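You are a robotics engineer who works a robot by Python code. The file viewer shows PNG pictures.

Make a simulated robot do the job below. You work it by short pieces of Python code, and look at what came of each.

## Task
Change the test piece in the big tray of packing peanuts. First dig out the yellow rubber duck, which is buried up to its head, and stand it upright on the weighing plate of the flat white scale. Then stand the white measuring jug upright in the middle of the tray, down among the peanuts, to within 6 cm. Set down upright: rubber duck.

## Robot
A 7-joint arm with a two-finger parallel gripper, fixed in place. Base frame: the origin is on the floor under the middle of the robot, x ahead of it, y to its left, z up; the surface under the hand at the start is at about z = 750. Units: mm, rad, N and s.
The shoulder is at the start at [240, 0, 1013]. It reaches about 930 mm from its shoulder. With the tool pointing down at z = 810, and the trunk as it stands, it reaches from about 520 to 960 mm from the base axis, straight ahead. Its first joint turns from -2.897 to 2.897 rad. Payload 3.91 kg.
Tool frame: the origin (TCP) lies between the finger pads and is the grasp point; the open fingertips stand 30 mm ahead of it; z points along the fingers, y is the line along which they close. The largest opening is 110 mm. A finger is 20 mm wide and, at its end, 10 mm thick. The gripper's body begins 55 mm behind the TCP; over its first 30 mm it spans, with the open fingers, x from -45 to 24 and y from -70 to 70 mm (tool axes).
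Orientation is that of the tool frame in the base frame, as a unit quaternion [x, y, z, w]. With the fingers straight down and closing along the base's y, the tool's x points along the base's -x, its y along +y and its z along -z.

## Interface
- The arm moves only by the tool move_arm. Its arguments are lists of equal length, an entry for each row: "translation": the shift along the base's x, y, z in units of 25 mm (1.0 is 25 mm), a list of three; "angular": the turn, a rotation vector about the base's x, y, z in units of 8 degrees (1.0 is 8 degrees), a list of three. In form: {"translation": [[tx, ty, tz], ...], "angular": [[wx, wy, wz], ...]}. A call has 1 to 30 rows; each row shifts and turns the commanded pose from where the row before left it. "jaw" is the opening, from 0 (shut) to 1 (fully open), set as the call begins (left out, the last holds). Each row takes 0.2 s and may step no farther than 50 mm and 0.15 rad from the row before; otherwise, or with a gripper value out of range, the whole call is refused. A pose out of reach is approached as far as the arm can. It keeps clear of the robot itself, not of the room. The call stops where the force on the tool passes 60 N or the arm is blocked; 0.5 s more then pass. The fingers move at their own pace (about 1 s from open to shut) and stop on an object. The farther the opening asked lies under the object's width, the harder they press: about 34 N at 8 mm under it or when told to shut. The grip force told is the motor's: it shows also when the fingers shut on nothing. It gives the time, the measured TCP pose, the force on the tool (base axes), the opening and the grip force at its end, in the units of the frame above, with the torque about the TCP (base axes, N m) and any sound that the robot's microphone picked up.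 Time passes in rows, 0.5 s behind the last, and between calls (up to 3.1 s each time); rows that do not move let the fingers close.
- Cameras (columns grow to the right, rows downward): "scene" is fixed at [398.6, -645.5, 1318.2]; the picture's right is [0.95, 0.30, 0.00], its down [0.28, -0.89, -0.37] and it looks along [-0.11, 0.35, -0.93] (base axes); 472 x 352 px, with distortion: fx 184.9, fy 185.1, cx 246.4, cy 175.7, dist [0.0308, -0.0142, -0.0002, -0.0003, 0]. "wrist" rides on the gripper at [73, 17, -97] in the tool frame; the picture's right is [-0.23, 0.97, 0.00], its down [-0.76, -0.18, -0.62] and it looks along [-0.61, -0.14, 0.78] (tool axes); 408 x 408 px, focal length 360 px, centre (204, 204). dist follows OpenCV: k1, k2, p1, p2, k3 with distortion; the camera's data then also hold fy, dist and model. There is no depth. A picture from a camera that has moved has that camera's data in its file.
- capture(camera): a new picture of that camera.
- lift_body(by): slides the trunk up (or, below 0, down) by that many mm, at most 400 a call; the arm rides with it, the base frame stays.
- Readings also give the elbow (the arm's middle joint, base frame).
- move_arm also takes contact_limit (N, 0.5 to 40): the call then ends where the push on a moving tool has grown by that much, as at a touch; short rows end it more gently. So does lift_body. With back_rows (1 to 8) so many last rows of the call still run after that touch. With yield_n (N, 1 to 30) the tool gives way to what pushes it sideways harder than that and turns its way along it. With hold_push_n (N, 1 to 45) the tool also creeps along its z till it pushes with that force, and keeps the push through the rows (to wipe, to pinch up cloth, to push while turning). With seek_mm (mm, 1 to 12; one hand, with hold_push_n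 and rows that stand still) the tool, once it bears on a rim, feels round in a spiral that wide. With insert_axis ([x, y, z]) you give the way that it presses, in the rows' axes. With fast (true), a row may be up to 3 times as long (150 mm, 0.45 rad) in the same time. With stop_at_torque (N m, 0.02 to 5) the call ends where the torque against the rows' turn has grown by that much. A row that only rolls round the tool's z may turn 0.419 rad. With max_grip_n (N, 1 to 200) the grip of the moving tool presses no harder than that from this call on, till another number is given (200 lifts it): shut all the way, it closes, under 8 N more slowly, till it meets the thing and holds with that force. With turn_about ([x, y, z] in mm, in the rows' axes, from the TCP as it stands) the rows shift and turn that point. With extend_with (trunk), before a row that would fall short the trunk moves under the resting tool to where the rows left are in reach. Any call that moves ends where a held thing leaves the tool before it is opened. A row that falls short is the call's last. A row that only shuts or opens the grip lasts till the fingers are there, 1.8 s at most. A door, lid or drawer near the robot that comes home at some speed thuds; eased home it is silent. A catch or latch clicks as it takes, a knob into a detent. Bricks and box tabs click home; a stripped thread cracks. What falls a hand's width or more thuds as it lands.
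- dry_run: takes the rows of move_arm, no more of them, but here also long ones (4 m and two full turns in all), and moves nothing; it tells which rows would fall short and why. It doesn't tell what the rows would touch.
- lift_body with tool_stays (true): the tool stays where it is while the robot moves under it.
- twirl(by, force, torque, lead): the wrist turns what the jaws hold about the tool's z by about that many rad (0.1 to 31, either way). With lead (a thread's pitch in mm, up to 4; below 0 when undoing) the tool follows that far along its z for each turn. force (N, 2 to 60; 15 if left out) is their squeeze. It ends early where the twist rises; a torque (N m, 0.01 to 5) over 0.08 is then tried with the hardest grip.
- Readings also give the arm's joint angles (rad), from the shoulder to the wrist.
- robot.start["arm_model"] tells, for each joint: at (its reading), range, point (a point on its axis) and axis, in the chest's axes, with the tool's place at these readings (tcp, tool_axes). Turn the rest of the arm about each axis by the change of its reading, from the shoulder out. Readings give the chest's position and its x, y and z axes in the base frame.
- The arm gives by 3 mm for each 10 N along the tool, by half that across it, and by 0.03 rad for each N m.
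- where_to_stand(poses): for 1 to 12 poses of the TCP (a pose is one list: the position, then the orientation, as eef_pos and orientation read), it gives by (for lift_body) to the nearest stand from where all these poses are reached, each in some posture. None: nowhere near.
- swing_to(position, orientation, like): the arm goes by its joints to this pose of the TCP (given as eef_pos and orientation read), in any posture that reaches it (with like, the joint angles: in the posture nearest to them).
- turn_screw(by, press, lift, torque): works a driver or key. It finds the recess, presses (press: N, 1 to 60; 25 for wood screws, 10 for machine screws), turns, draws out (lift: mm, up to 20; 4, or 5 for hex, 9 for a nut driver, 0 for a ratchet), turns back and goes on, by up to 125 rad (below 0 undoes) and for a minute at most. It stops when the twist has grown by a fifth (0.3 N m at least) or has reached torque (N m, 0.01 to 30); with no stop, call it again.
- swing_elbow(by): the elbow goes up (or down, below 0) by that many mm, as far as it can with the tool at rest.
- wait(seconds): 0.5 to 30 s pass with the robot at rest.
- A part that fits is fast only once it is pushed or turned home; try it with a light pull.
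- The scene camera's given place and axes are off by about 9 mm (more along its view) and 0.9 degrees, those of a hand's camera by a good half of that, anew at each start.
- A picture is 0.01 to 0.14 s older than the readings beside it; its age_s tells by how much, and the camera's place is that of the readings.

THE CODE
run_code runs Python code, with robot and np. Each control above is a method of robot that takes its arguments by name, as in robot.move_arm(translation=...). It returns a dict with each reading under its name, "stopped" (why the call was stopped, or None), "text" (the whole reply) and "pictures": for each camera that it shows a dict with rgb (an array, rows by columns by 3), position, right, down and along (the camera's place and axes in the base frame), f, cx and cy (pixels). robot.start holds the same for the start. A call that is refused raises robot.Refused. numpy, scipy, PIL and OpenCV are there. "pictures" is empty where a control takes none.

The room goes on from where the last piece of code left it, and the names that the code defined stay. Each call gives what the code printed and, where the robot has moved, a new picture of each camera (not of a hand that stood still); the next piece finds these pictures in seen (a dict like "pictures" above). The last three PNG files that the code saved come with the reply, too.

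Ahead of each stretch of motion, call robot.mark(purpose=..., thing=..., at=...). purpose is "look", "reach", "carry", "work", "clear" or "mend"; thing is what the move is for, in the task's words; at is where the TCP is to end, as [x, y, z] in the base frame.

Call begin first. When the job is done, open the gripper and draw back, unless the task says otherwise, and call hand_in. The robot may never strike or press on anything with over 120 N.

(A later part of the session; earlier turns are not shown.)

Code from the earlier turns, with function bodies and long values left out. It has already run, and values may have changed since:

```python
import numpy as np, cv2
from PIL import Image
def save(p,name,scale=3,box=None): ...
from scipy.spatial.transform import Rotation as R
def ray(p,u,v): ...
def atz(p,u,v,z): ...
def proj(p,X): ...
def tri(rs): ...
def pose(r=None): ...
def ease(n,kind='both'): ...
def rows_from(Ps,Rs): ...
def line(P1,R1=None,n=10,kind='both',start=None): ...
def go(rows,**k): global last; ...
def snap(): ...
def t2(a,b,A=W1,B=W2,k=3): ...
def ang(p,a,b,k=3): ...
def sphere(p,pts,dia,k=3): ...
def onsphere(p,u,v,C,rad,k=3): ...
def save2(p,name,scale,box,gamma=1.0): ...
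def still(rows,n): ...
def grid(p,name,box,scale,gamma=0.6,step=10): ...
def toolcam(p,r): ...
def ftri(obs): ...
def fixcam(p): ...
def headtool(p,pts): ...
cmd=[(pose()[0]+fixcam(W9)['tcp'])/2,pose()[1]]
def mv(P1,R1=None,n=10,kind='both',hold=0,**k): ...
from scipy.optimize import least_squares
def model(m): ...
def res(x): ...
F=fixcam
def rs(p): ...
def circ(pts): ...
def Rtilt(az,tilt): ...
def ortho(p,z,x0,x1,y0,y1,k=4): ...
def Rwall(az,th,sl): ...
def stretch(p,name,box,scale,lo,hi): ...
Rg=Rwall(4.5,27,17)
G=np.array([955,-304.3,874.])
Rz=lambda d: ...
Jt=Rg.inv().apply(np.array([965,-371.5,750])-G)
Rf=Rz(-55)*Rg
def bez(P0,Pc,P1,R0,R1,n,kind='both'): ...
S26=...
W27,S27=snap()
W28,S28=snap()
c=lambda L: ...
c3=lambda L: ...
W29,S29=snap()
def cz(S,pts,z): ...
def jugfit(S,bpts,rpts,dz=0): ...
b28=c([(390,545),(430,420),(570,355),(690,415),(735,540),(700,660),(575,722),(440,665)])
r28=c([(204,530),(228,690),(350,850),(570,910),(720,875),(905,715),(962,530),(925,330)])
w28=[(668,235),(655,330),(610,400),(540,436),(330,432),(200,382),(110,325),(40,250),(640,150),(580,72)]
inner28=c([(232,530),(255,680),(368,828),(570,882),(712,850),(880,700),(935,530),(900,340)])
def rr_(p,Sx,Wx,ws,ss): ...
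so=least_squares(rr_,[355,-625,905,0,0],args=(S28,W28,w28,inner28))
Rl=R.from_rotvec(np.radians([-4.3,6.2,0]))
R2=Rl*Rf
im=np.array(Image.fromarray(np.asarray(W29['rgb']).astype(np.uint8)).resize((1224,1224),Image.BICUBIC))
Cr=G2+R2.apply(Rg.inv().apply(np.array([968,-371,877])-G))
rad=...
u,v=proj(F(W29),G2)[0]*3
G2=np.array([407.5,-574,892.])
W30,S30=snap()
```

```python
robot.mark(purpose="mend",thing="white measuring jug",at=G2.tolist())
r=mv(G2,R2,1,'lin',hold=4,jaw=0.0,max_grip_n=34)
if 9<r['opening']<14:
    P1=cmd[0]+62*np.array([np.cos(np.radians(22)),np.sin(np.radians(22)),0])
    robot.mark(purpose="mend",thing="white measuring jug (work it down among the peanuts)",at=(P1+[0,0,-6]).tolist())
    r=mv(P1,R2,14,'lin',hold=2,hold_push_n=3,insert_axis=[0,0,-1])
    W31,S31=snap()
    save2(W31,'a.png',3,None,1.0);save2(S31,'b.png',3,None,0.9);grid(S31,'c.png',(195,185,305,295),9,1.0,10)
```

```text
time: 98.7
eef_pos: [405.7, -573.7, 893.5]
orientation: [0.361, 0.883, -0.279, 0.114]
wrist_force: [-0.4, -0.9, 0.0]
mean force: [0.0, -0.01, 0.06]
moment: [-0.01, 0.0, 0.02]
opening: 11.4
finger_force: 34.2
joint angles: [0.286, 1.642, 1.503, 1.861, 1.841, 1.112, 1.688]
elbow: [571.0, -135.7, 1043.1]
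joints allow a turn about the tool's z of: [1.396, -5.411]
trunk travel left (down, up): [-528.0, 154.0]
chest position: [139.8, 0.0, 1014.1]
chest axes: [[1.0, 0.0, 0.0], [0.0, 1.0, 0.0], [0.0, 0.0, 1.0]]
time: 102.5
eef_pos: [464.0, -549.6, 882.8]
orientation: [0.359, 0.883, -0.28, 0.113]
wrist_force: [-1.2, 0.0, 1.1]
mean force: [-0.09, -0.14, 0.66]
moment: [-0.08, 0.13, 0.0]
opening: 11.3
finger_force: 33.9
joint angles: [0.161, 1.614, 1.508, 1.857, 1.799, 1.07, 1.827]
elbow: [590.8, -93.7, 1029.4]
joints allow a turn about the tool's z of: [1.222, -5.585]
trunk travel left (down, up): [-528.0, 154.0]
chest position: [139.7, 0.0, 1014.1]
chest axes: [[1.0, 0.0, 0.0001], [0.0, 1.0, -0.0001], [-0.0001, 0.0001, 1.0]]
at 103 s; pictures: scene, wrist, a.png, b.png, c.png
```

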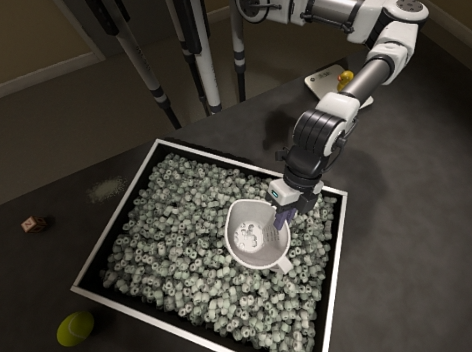

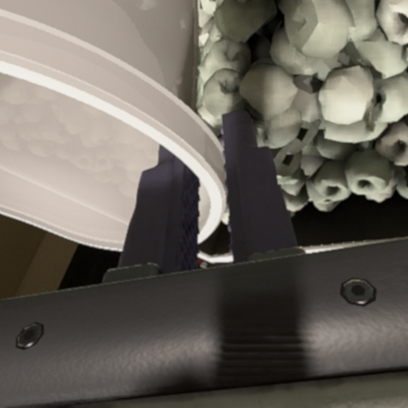

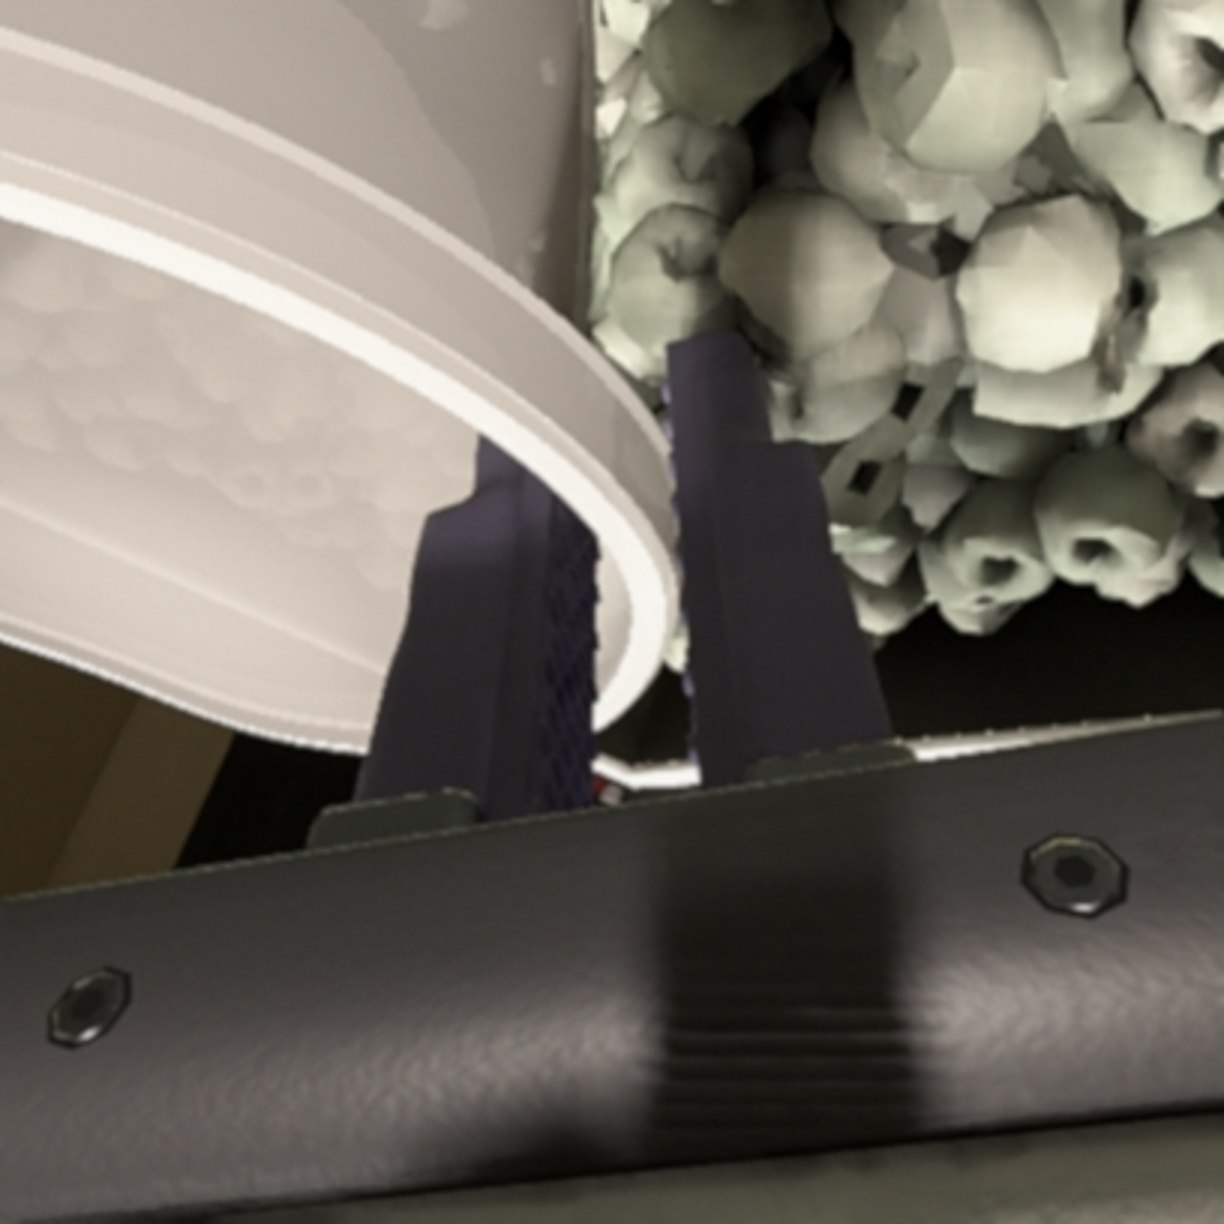

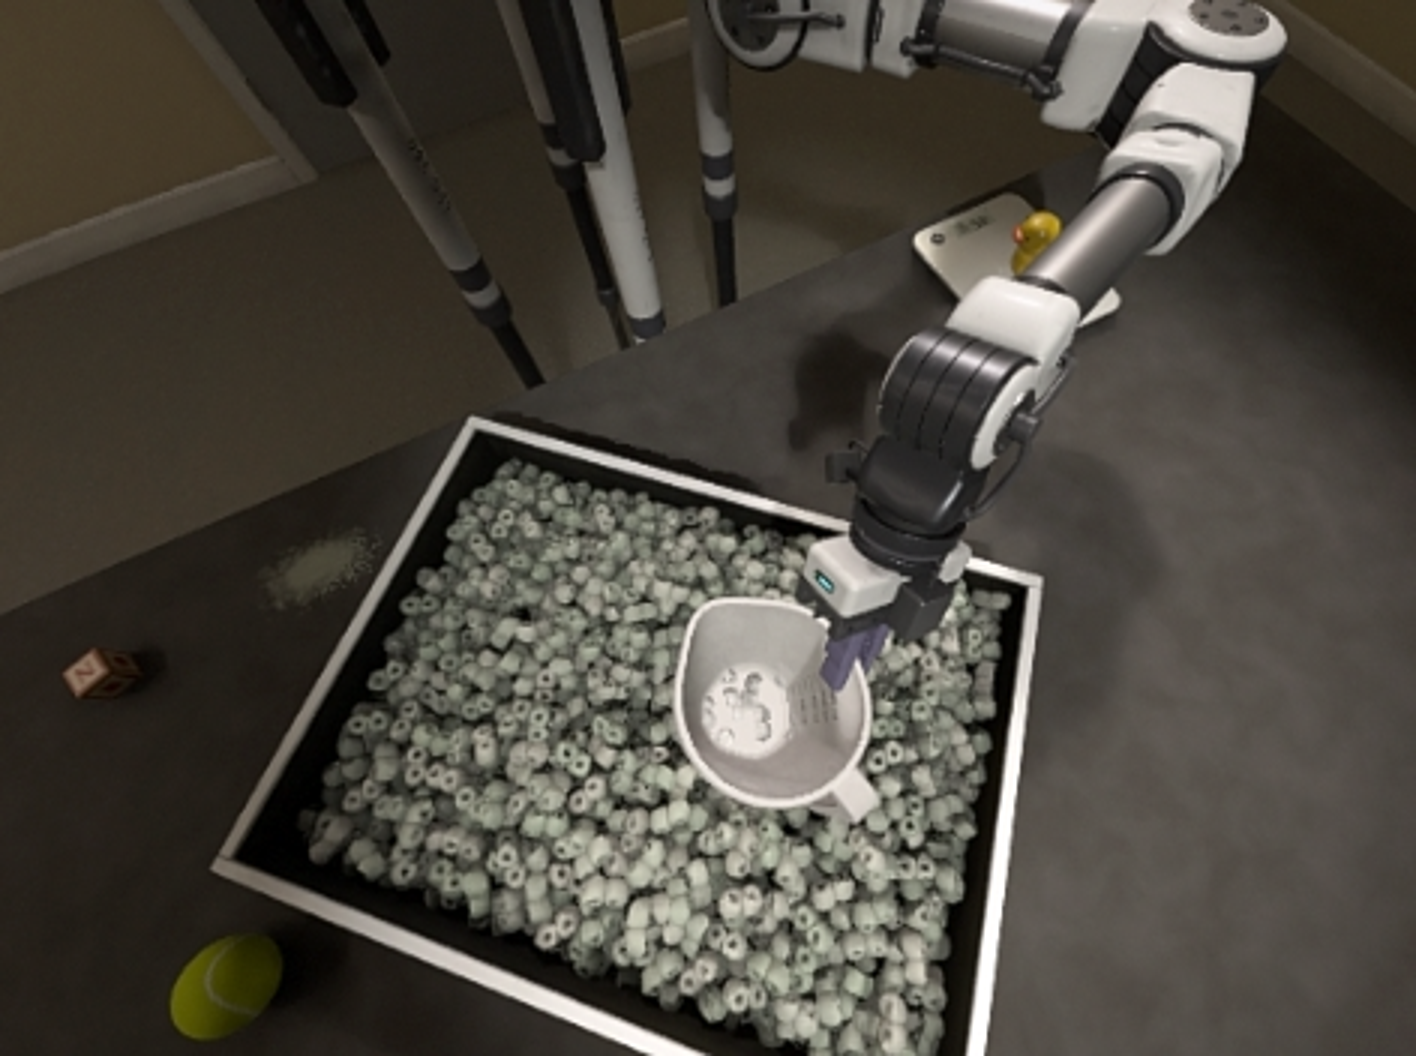

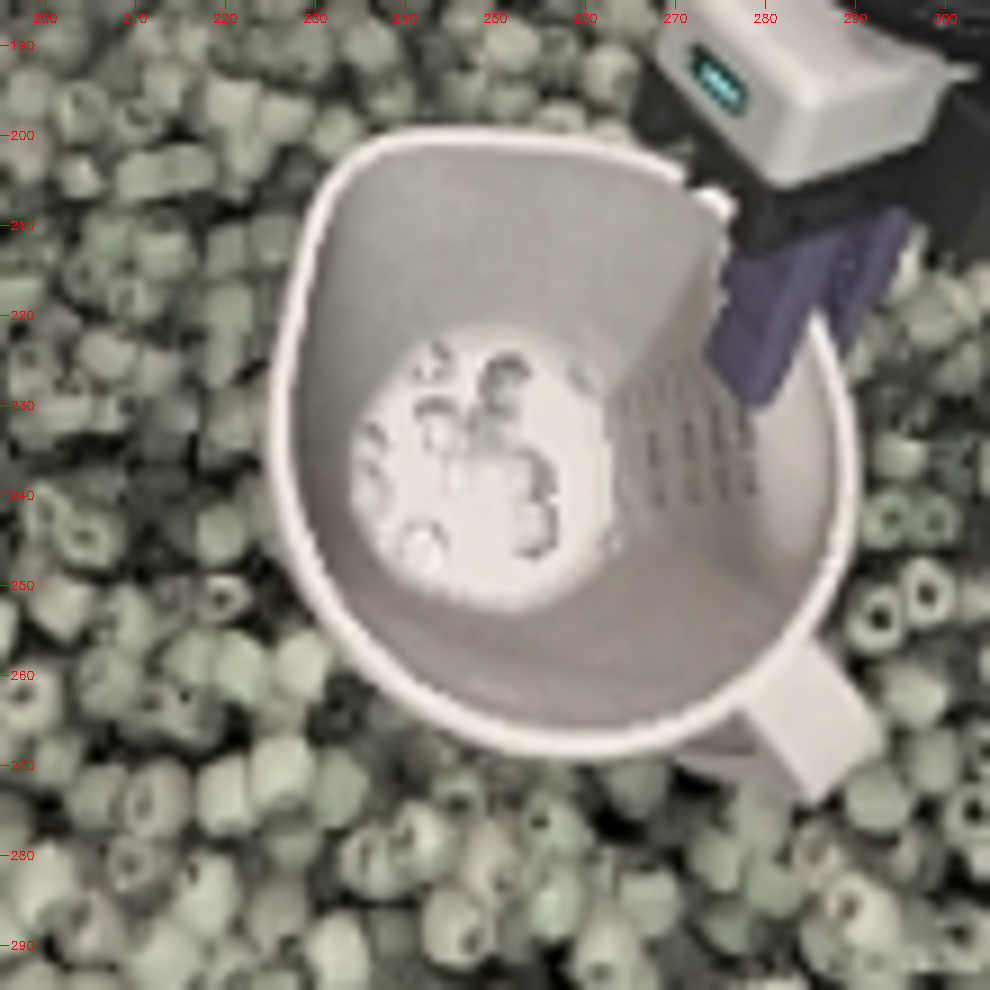

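```python
c9=lambda L:[(195+u/9,185+v/9) for u,v in L]
jugfit(S31,c9([(350,465),(390,365),(490,322),(585,365),(625,470),(590,575),(495,613),(390,575)]),c9([(268,420),(300,570),(420,705),(570,758),(700,733),(825,610),(862,470),(835,330)]),-10)
P0=pose()[0];R0=R2
Rin=R.from_rotvec(np.radians([-1.5,2.2,0]))      # lean of the jug in the grip
Jt2=Rf.inv().apply(Rin.apply(Rf.apply(Jt)))
R3=Rin.inv()*Rf
B0=P0+R0.apply(Jt2);B1=np.array([334,-631,B0[2]-2]);print(B0)
n=18;rv=(R3*R0.inv()).as_rotvec();Ps=[];Rs_=[]
for i in range(n+1):
    t=i/n;a=0.5-0.5*np.cos(np.pi*min(1,t/0.45));b=0.5-0.5*np.cos(np.pi*t)
    Ri=R.from_rotvec(rv*a)*R0;Rs_.append(Ri);Ps.append(B0+(B1-B0)*b-Ri.apply(Jt2))
robot.mark(purpose="mend",thing="white measuring jug (stand it upright in the tray's middle)",at=Ps[-1].tolist())
r=go(still(rows_from(Ps,Rs_),3),hold_push_n=3,insert_axis=[0,0,-1]);cmd[:]=[pose()[0],R3]
W32,S32=snap()
save2(W32,'a.png',3,None,1.0);save2(S32,'b.png',3,None,0.9);grid(S32,'c.png',(175,190,265,290),11,1.0,10)
```

```text
rim [ 412.7 -605.1] 889.0 bottom [ 396.4 -612. ] lean deg [7.5 3.2]
[ 397.5 -608.2  772.7]
time: 107.5
eef_pos: [383.0, -583.5, 886.4]
orientation: [0.383, 0.886, -0.208, 0.16]
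wrist_force: [0.9, 0.6, 2.3]
mean force: [0.3, -0.07, 1.97]
moment: [-0.06, 0.07, 0.03]
opening: 11.5
finger_force: 33.9
joint angles: [0.417, 1.726, 1.567, 1.815, 1.857, 1.222, 1.644]
elbow: [552.3, -173.5, 1071.2]
joints allow a turn about the tool's z of: [1.396, -5.236]
trunk travel left (down, up): [-528.0, 154.0]
chest position: [139.8, 0.1, 1014.1]
chest axes: [[1.0, 0.0, 0.0], [0.0, 1.0, -0.0002], [0.0, 0.0002, 1.0]]
at 108 s; pictures: scene, wrist, a.png, b.png, c.png
```

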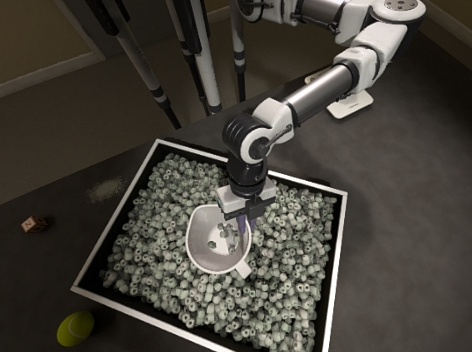

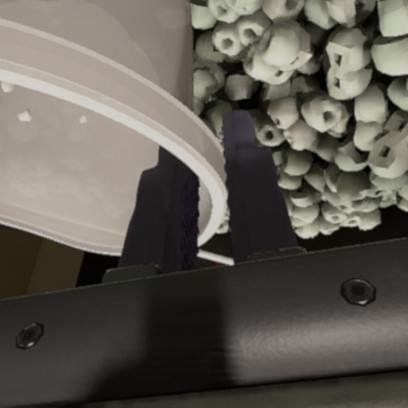

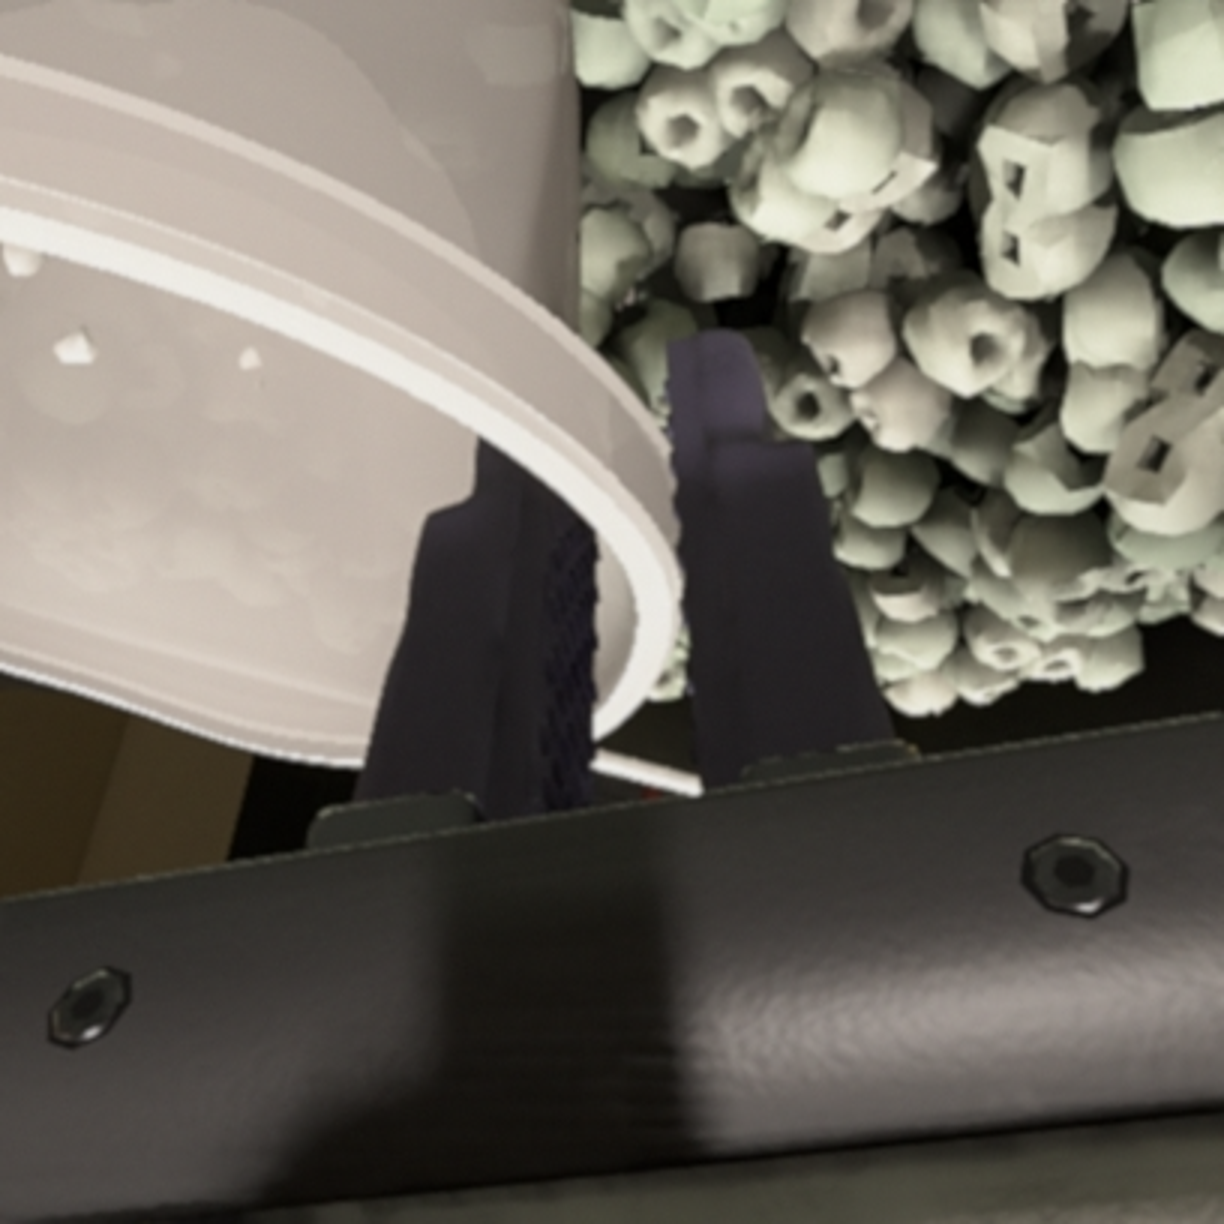

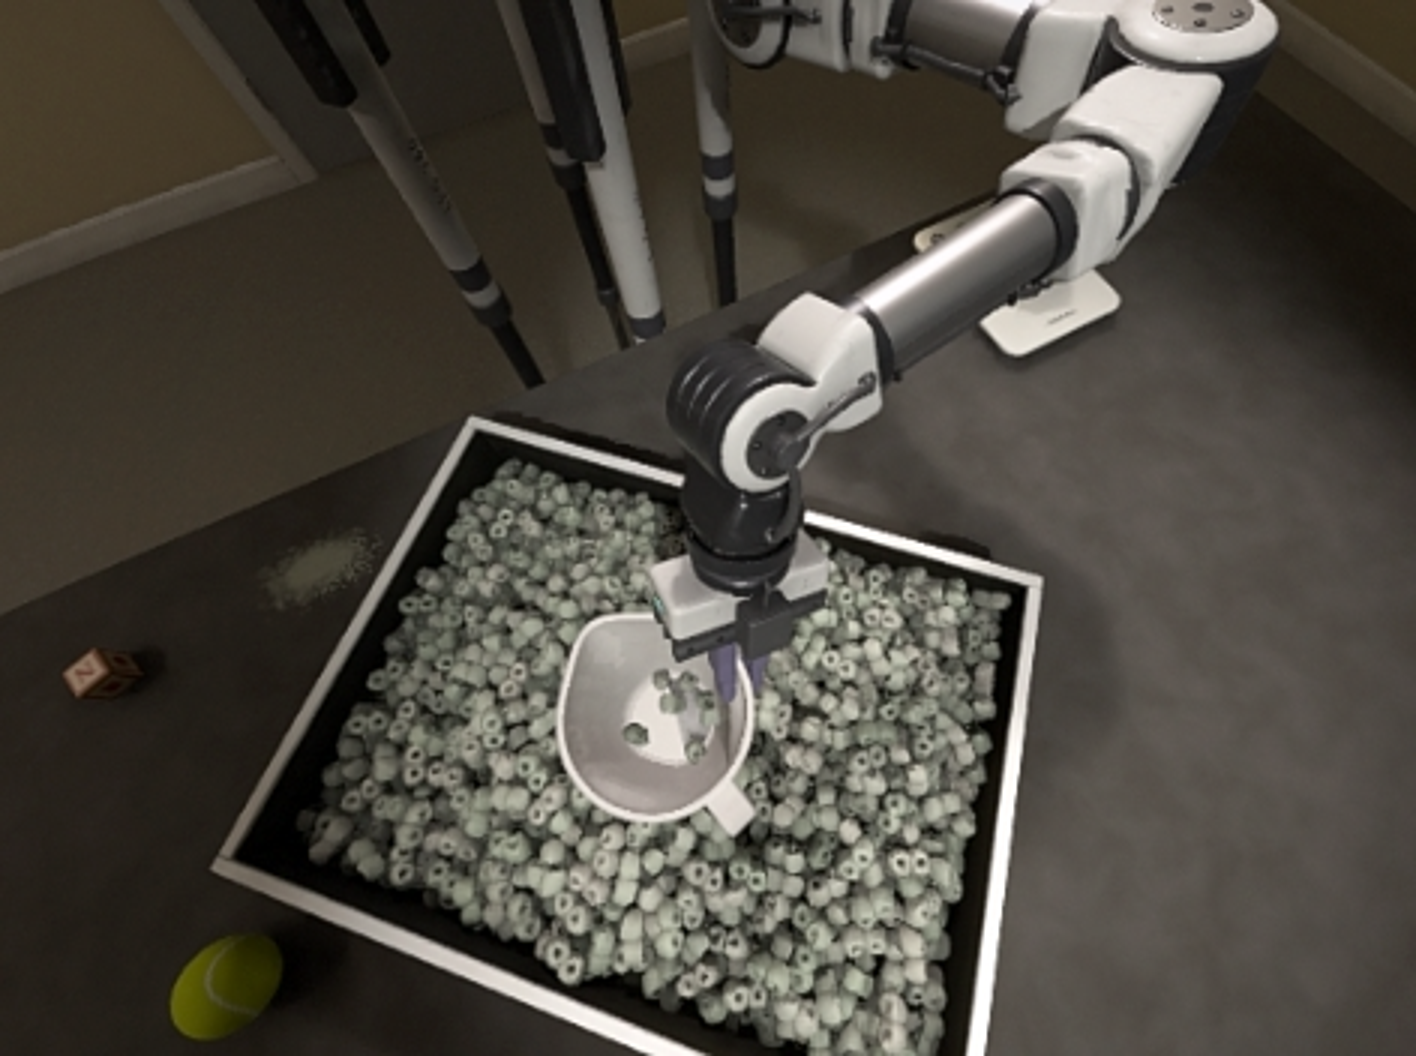

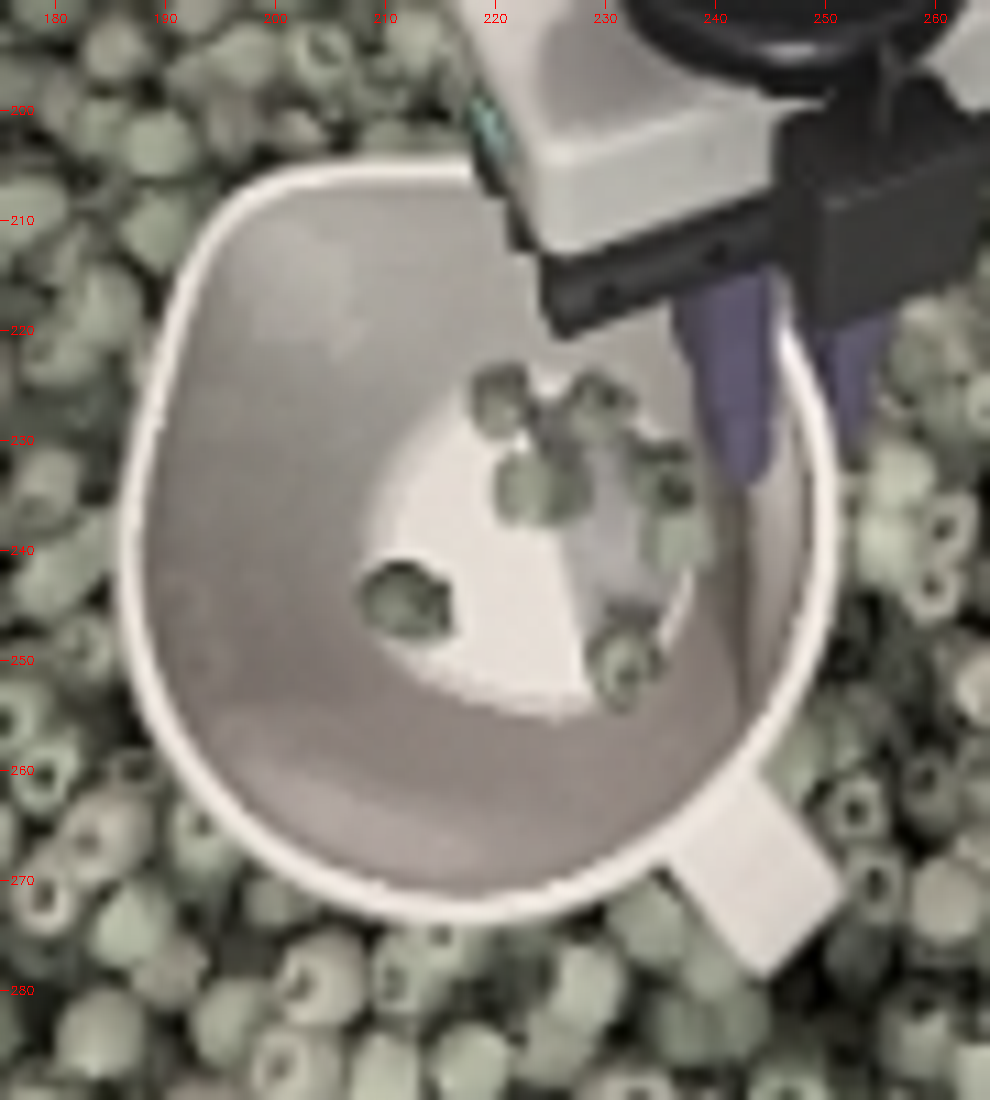

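```python
P0=cmd[0].copy();Pout=P0-R3.apply([0,0,110])+[10,10,20]
robot.mark(purpose="clear",thing="white measuring jug",at=Pout.tolist())
rows=bez(P0,P0-R3.apply([0,0,65]),Pout,cmd[1],R3,10)
rows=dict(translation=[[0,0,0]]*4+rows['translation'],angular=[[0,0,0]]*4+rows['angular'])
r=go(rows,jaw=0.45);cmd[:]=[Pout,R3] if not r['stopped'] else pose(r)
W33,S33=snap()
robot.wait(seconds=2)
W34,S34=snap()
save2(W34,'a.png',3,None,1.0);save2(S34,'b.png',3,None,0.9);grid(S34,'c.png',(175,190,265,290),11,1.0,10)
print(np.abs(np.asarray(S34['rgb']).astype(float)-S33['rgb'])[190:290,175:265].mean())
```

```text
time: 111.8
eef_pos: [378.7, -518.6, 999.5]
orientation: [0.384, 0.885, -0.205, 0.163]
wrist_force: [-1.2, -0.5, 0.6]
moment: [-0.02, 0.01, 0.01]
opening: 49.5
finger_force: 0.0
joint angles: [0.271, 1.881, 1.34, 1.95, 1.635, 1.36, 1.66]
elbow: [557.8, -122.2, 1132.7]
joints allow a turn about the tool's z of: [1.222, -4.712]
trunk travel left (down, up): [-528.0, 154.0]
chest position: [139.8, 0.1, 1014.1]
chest axes: [[1.0, 0.0, 0.0], [0.0, 1.0, -0.0001], [0.0, 0.0001, 1.0]]
4.767222222222222
at 115 s; pictures: scene, wrist, a.png, b.png, c.png
```

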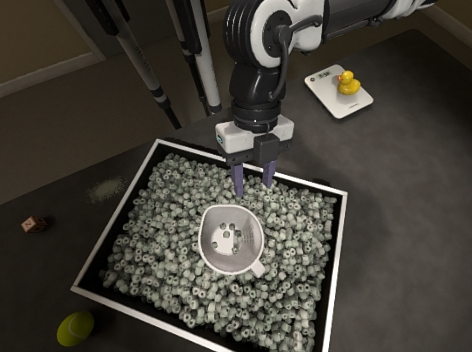

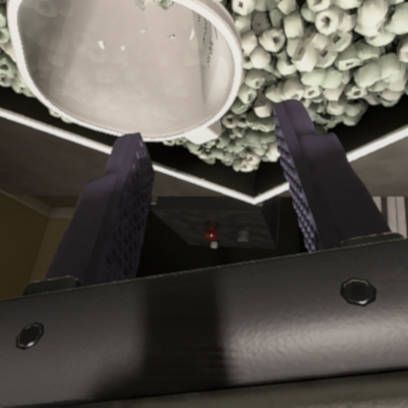

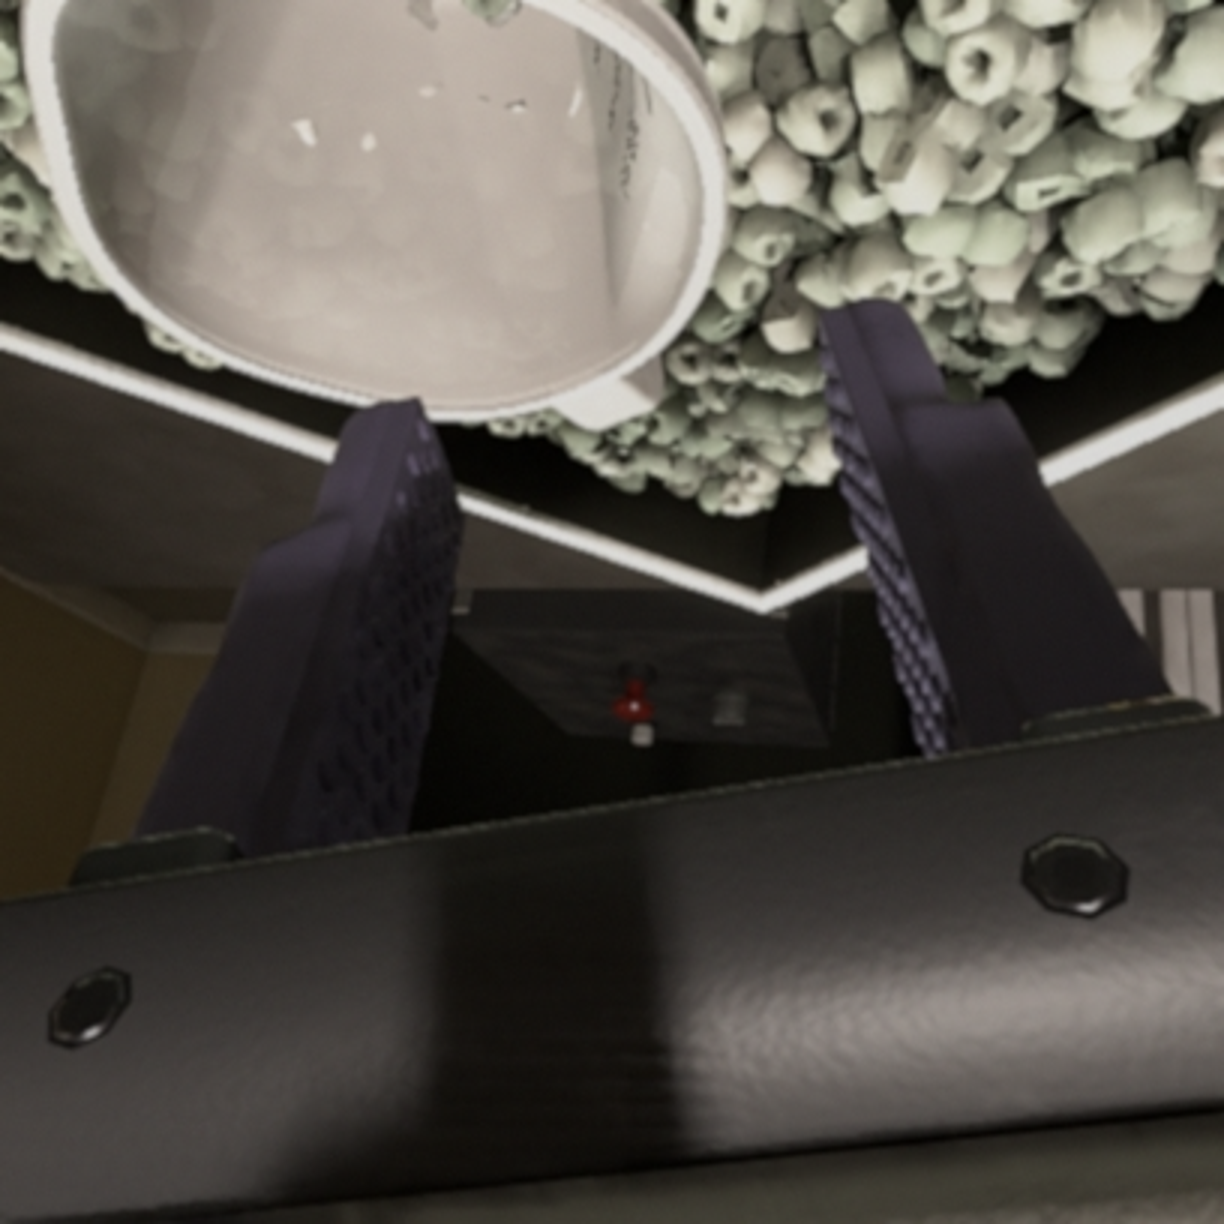

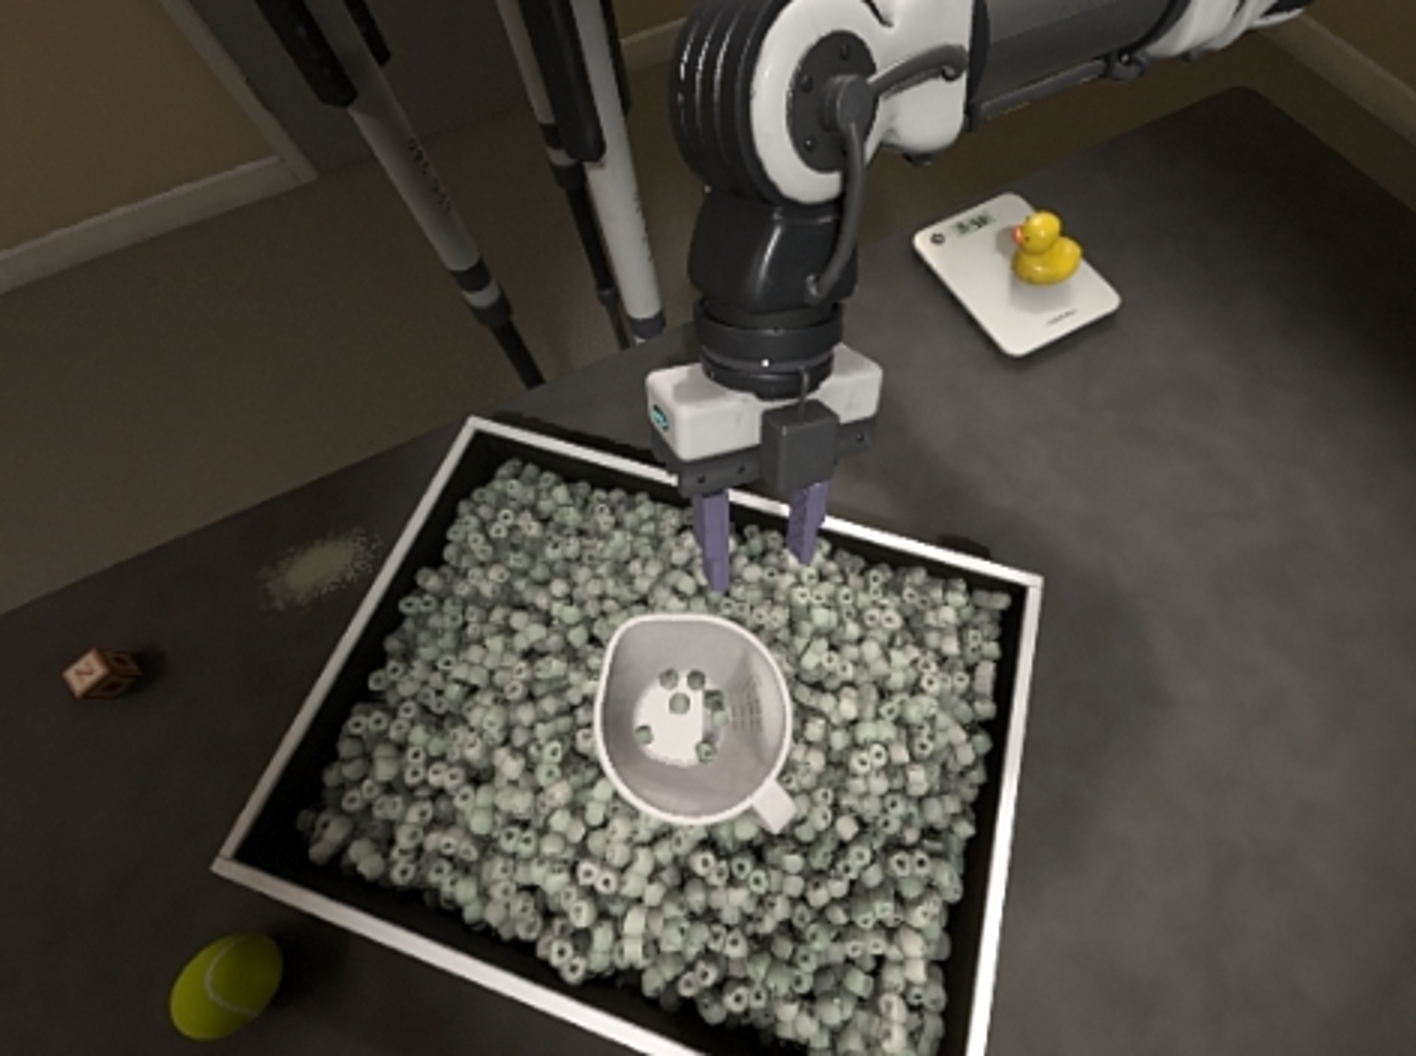

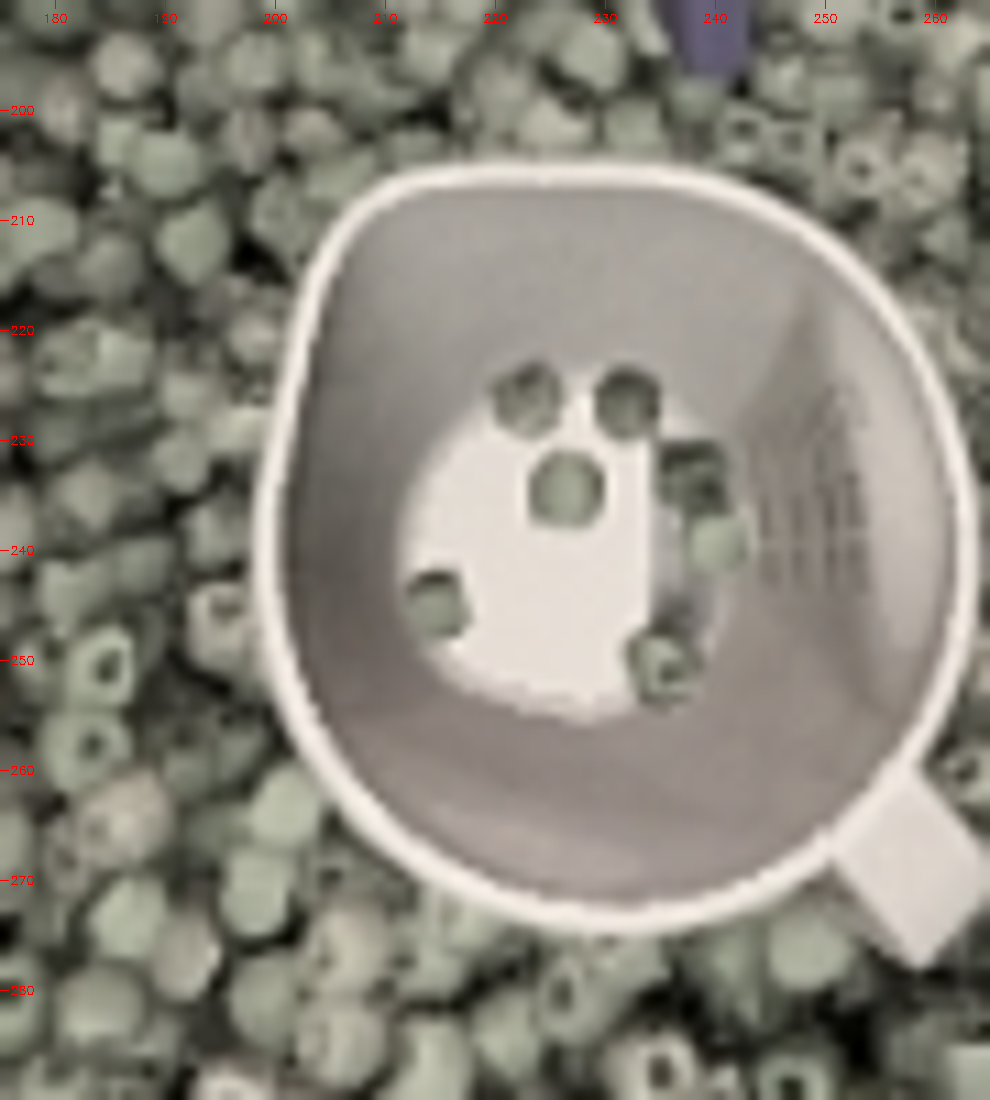

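```python
from scipy.ndimage import map_coordinates, gaussian_filter
def rimfit(S,c0,r0,angs=np.r_[np.arange(-20,40,6),np.arange(66,186,6)]):
    g=np.asarray(S['rgb']).astype(float);g=g[...,0]*1.0+ (g[...,0]-g[...,1])*2
    for it in range(2):
        pts=[]
        for a in np.radians(angs):
            rr=np.arange(r0-4,r0+4,0.05);u=c0[0]+rr*np.cos(a);v=c0[1]+rr*np.sin(a)
            p=map_coordinates(g,[v-0.5,u-0.5],order=3);i=np.argmax(gaussian_filter(p,12));pts.append((u[i],v[i]))
        c0,r0,e=circ(np.array(pts))
    return [p for p,ee in zip(pts,e) if abs(ee)<1.2]
for n,S,c0,r0 in (('S26',S26,(207.5,239),40.5),('S27',S27,(219,239.5),33),('S28',S28,(228,238),33),('S29',S29,(228,238),33),('S30',S30,(228,238),33),('S32',S32,(218.5,240),32),('S33',S33,(231,240.5),32),('S34',S34,(231,240.5),32)):
    pts=rimfit(S,c0,r0)
    if n=='S26': rad=cz(S,pts,988)[1];print(rad)
    zs=np.arange(860,1000,.5);z=zs[np.argmin([abs(cz(S,pts,z)[1]-rad) for z in zs])]
    print(n,len(pts),cz(S,pts,z)[0],z)
b34=c([(397,545),(440,420),(575,368),(735,545),(700,660),(580,722),(440,665)])
b32=c([(362,545),(405,425),(545,372),(705,545),(555,720),(410,670)])
print(cz(S32,b32,765)[:2],cz(S34,b34,770)[:2])
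robot.wait(seconds=4);W35,S35=snap()
pts=rimfit(S35,(231,240.5),32);z=zs[np.argmin([abs(cz(S35,pts,z)[1]-rad) for z in zs])];print('S35',cz(S35,pts,z)[0],z)
ims=[np.array(Image.fromarray(np.asarray(S['rgb']).astype(np.uint8)).crop((150,170,300,310)).resize((750,700),Image.BICUBIC)) for S in (S32,S35)]
Image.fromarray(np.hstack(ims)).save('a.png')
```

```text
68.70907714818016
S26 25 [ 327.9 -640.4] 988.0
S27 29 [ 335.7 -637.8] 910.5
S28 30 [ 354.1 -628.9] 914.0
S29 30 [ 354.2 -628.9] 914.0
S30 30 [ 354.7 -627.8] 912.0
S32 29 [ 333.7 -640.3] 893.5
S33 30 [ 360.3 -634. ] 894.0
S34 30 [ 360.6 -633.6] 894.0
(array([ 328.8, -639.9]), np.float64(43.317560185217545)) (array([ 337.7, -637.2]), np.float64(43.2609776716522))
S35 [ 362.6 -633.1] 892.0
at 122 s; pictures: scene, wrist, a.png
```

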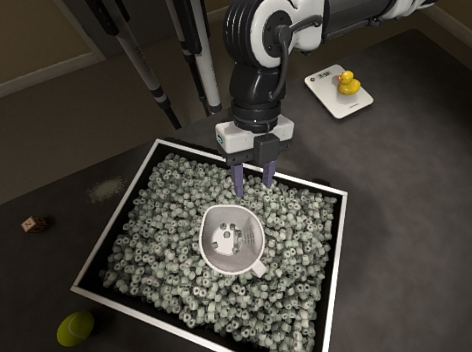

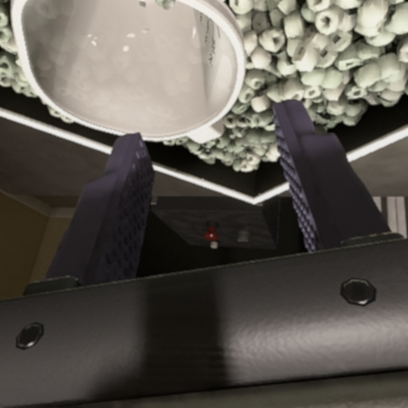

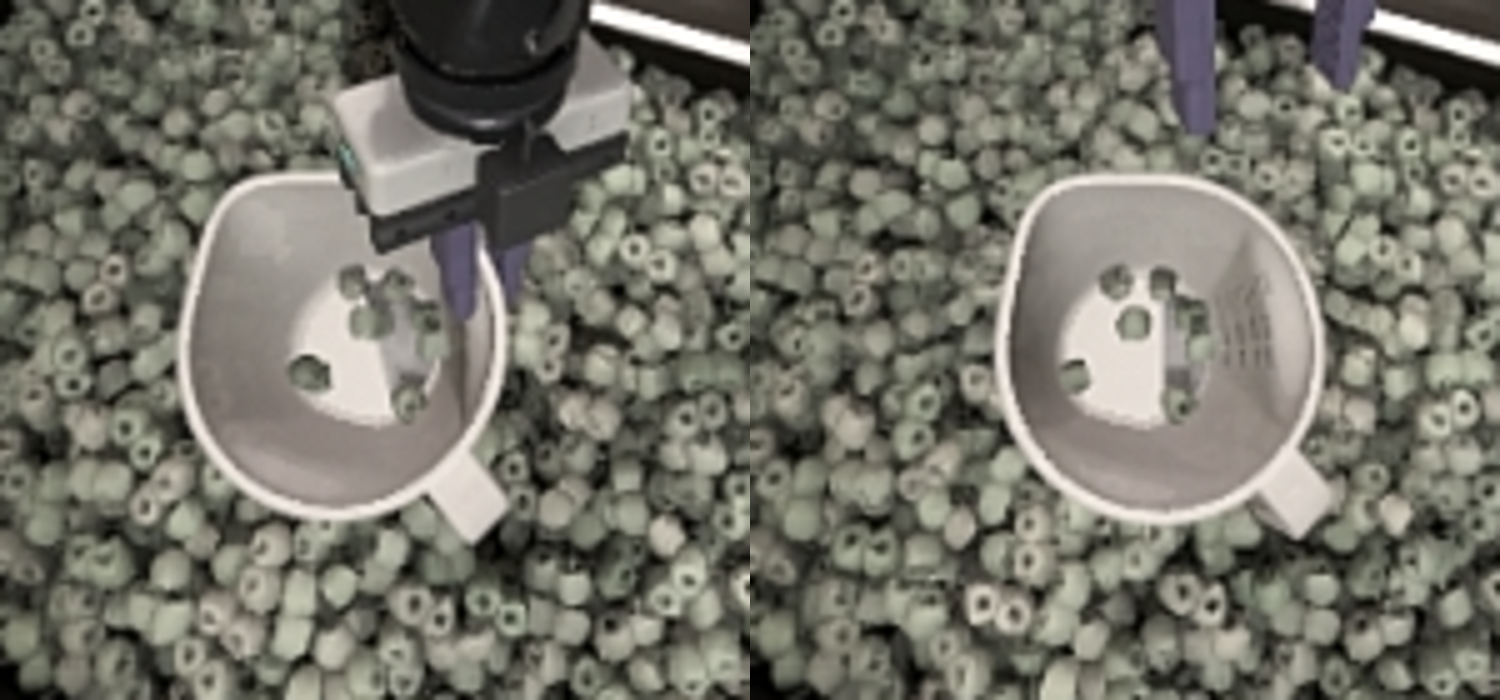

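```python
def overlay(W,G2,Rl,name):
    R2=Rl*Rf
    im=np.array(Image.fromarray(np.asarray(W['rgb']).astype(np.uint8)).resize((1224,1224),Image.BICUBIC))
    Cr=G2+R2.apply(Rg.inv().apply(np.array([968,-371,877])-G));print(Cr)
    for rad in (64.7,70.5):
        for a in np.radians(np.arange(-140,110,10)):
            u,v=proj(F(W),Cr+Rl.apply([rad*np.cos(a),rad*np.sin(a),0]))[0]*3;cv2.circle(im,(int(u),int(v)),3,(255,0,0),-1)
    u,v=proj(F(W),G2)[0]*3;cv2.circle(im,(int(u),int(v)),6,(0,0,255),-1)
    Image.fromarray(im).save(name)
Rl=R.from_rotvec(np.radians([-2.5,11,0]));G3=np.array([414.5,-578,880.])
overlay(W35,G3,Rl,'a.png')
avg=np.mean([np.asarray(robot.capture(camera='scene')['pictures']['scene']['rgb']).astype(float) for i in range(4)],0)
grid({'rgb':avg},'b.png',(203,215,251,263),22,1.0,5)
```

```text
[ 369.  -626.5  894.1]
at 126 s; pictures: a.png, b.png
```

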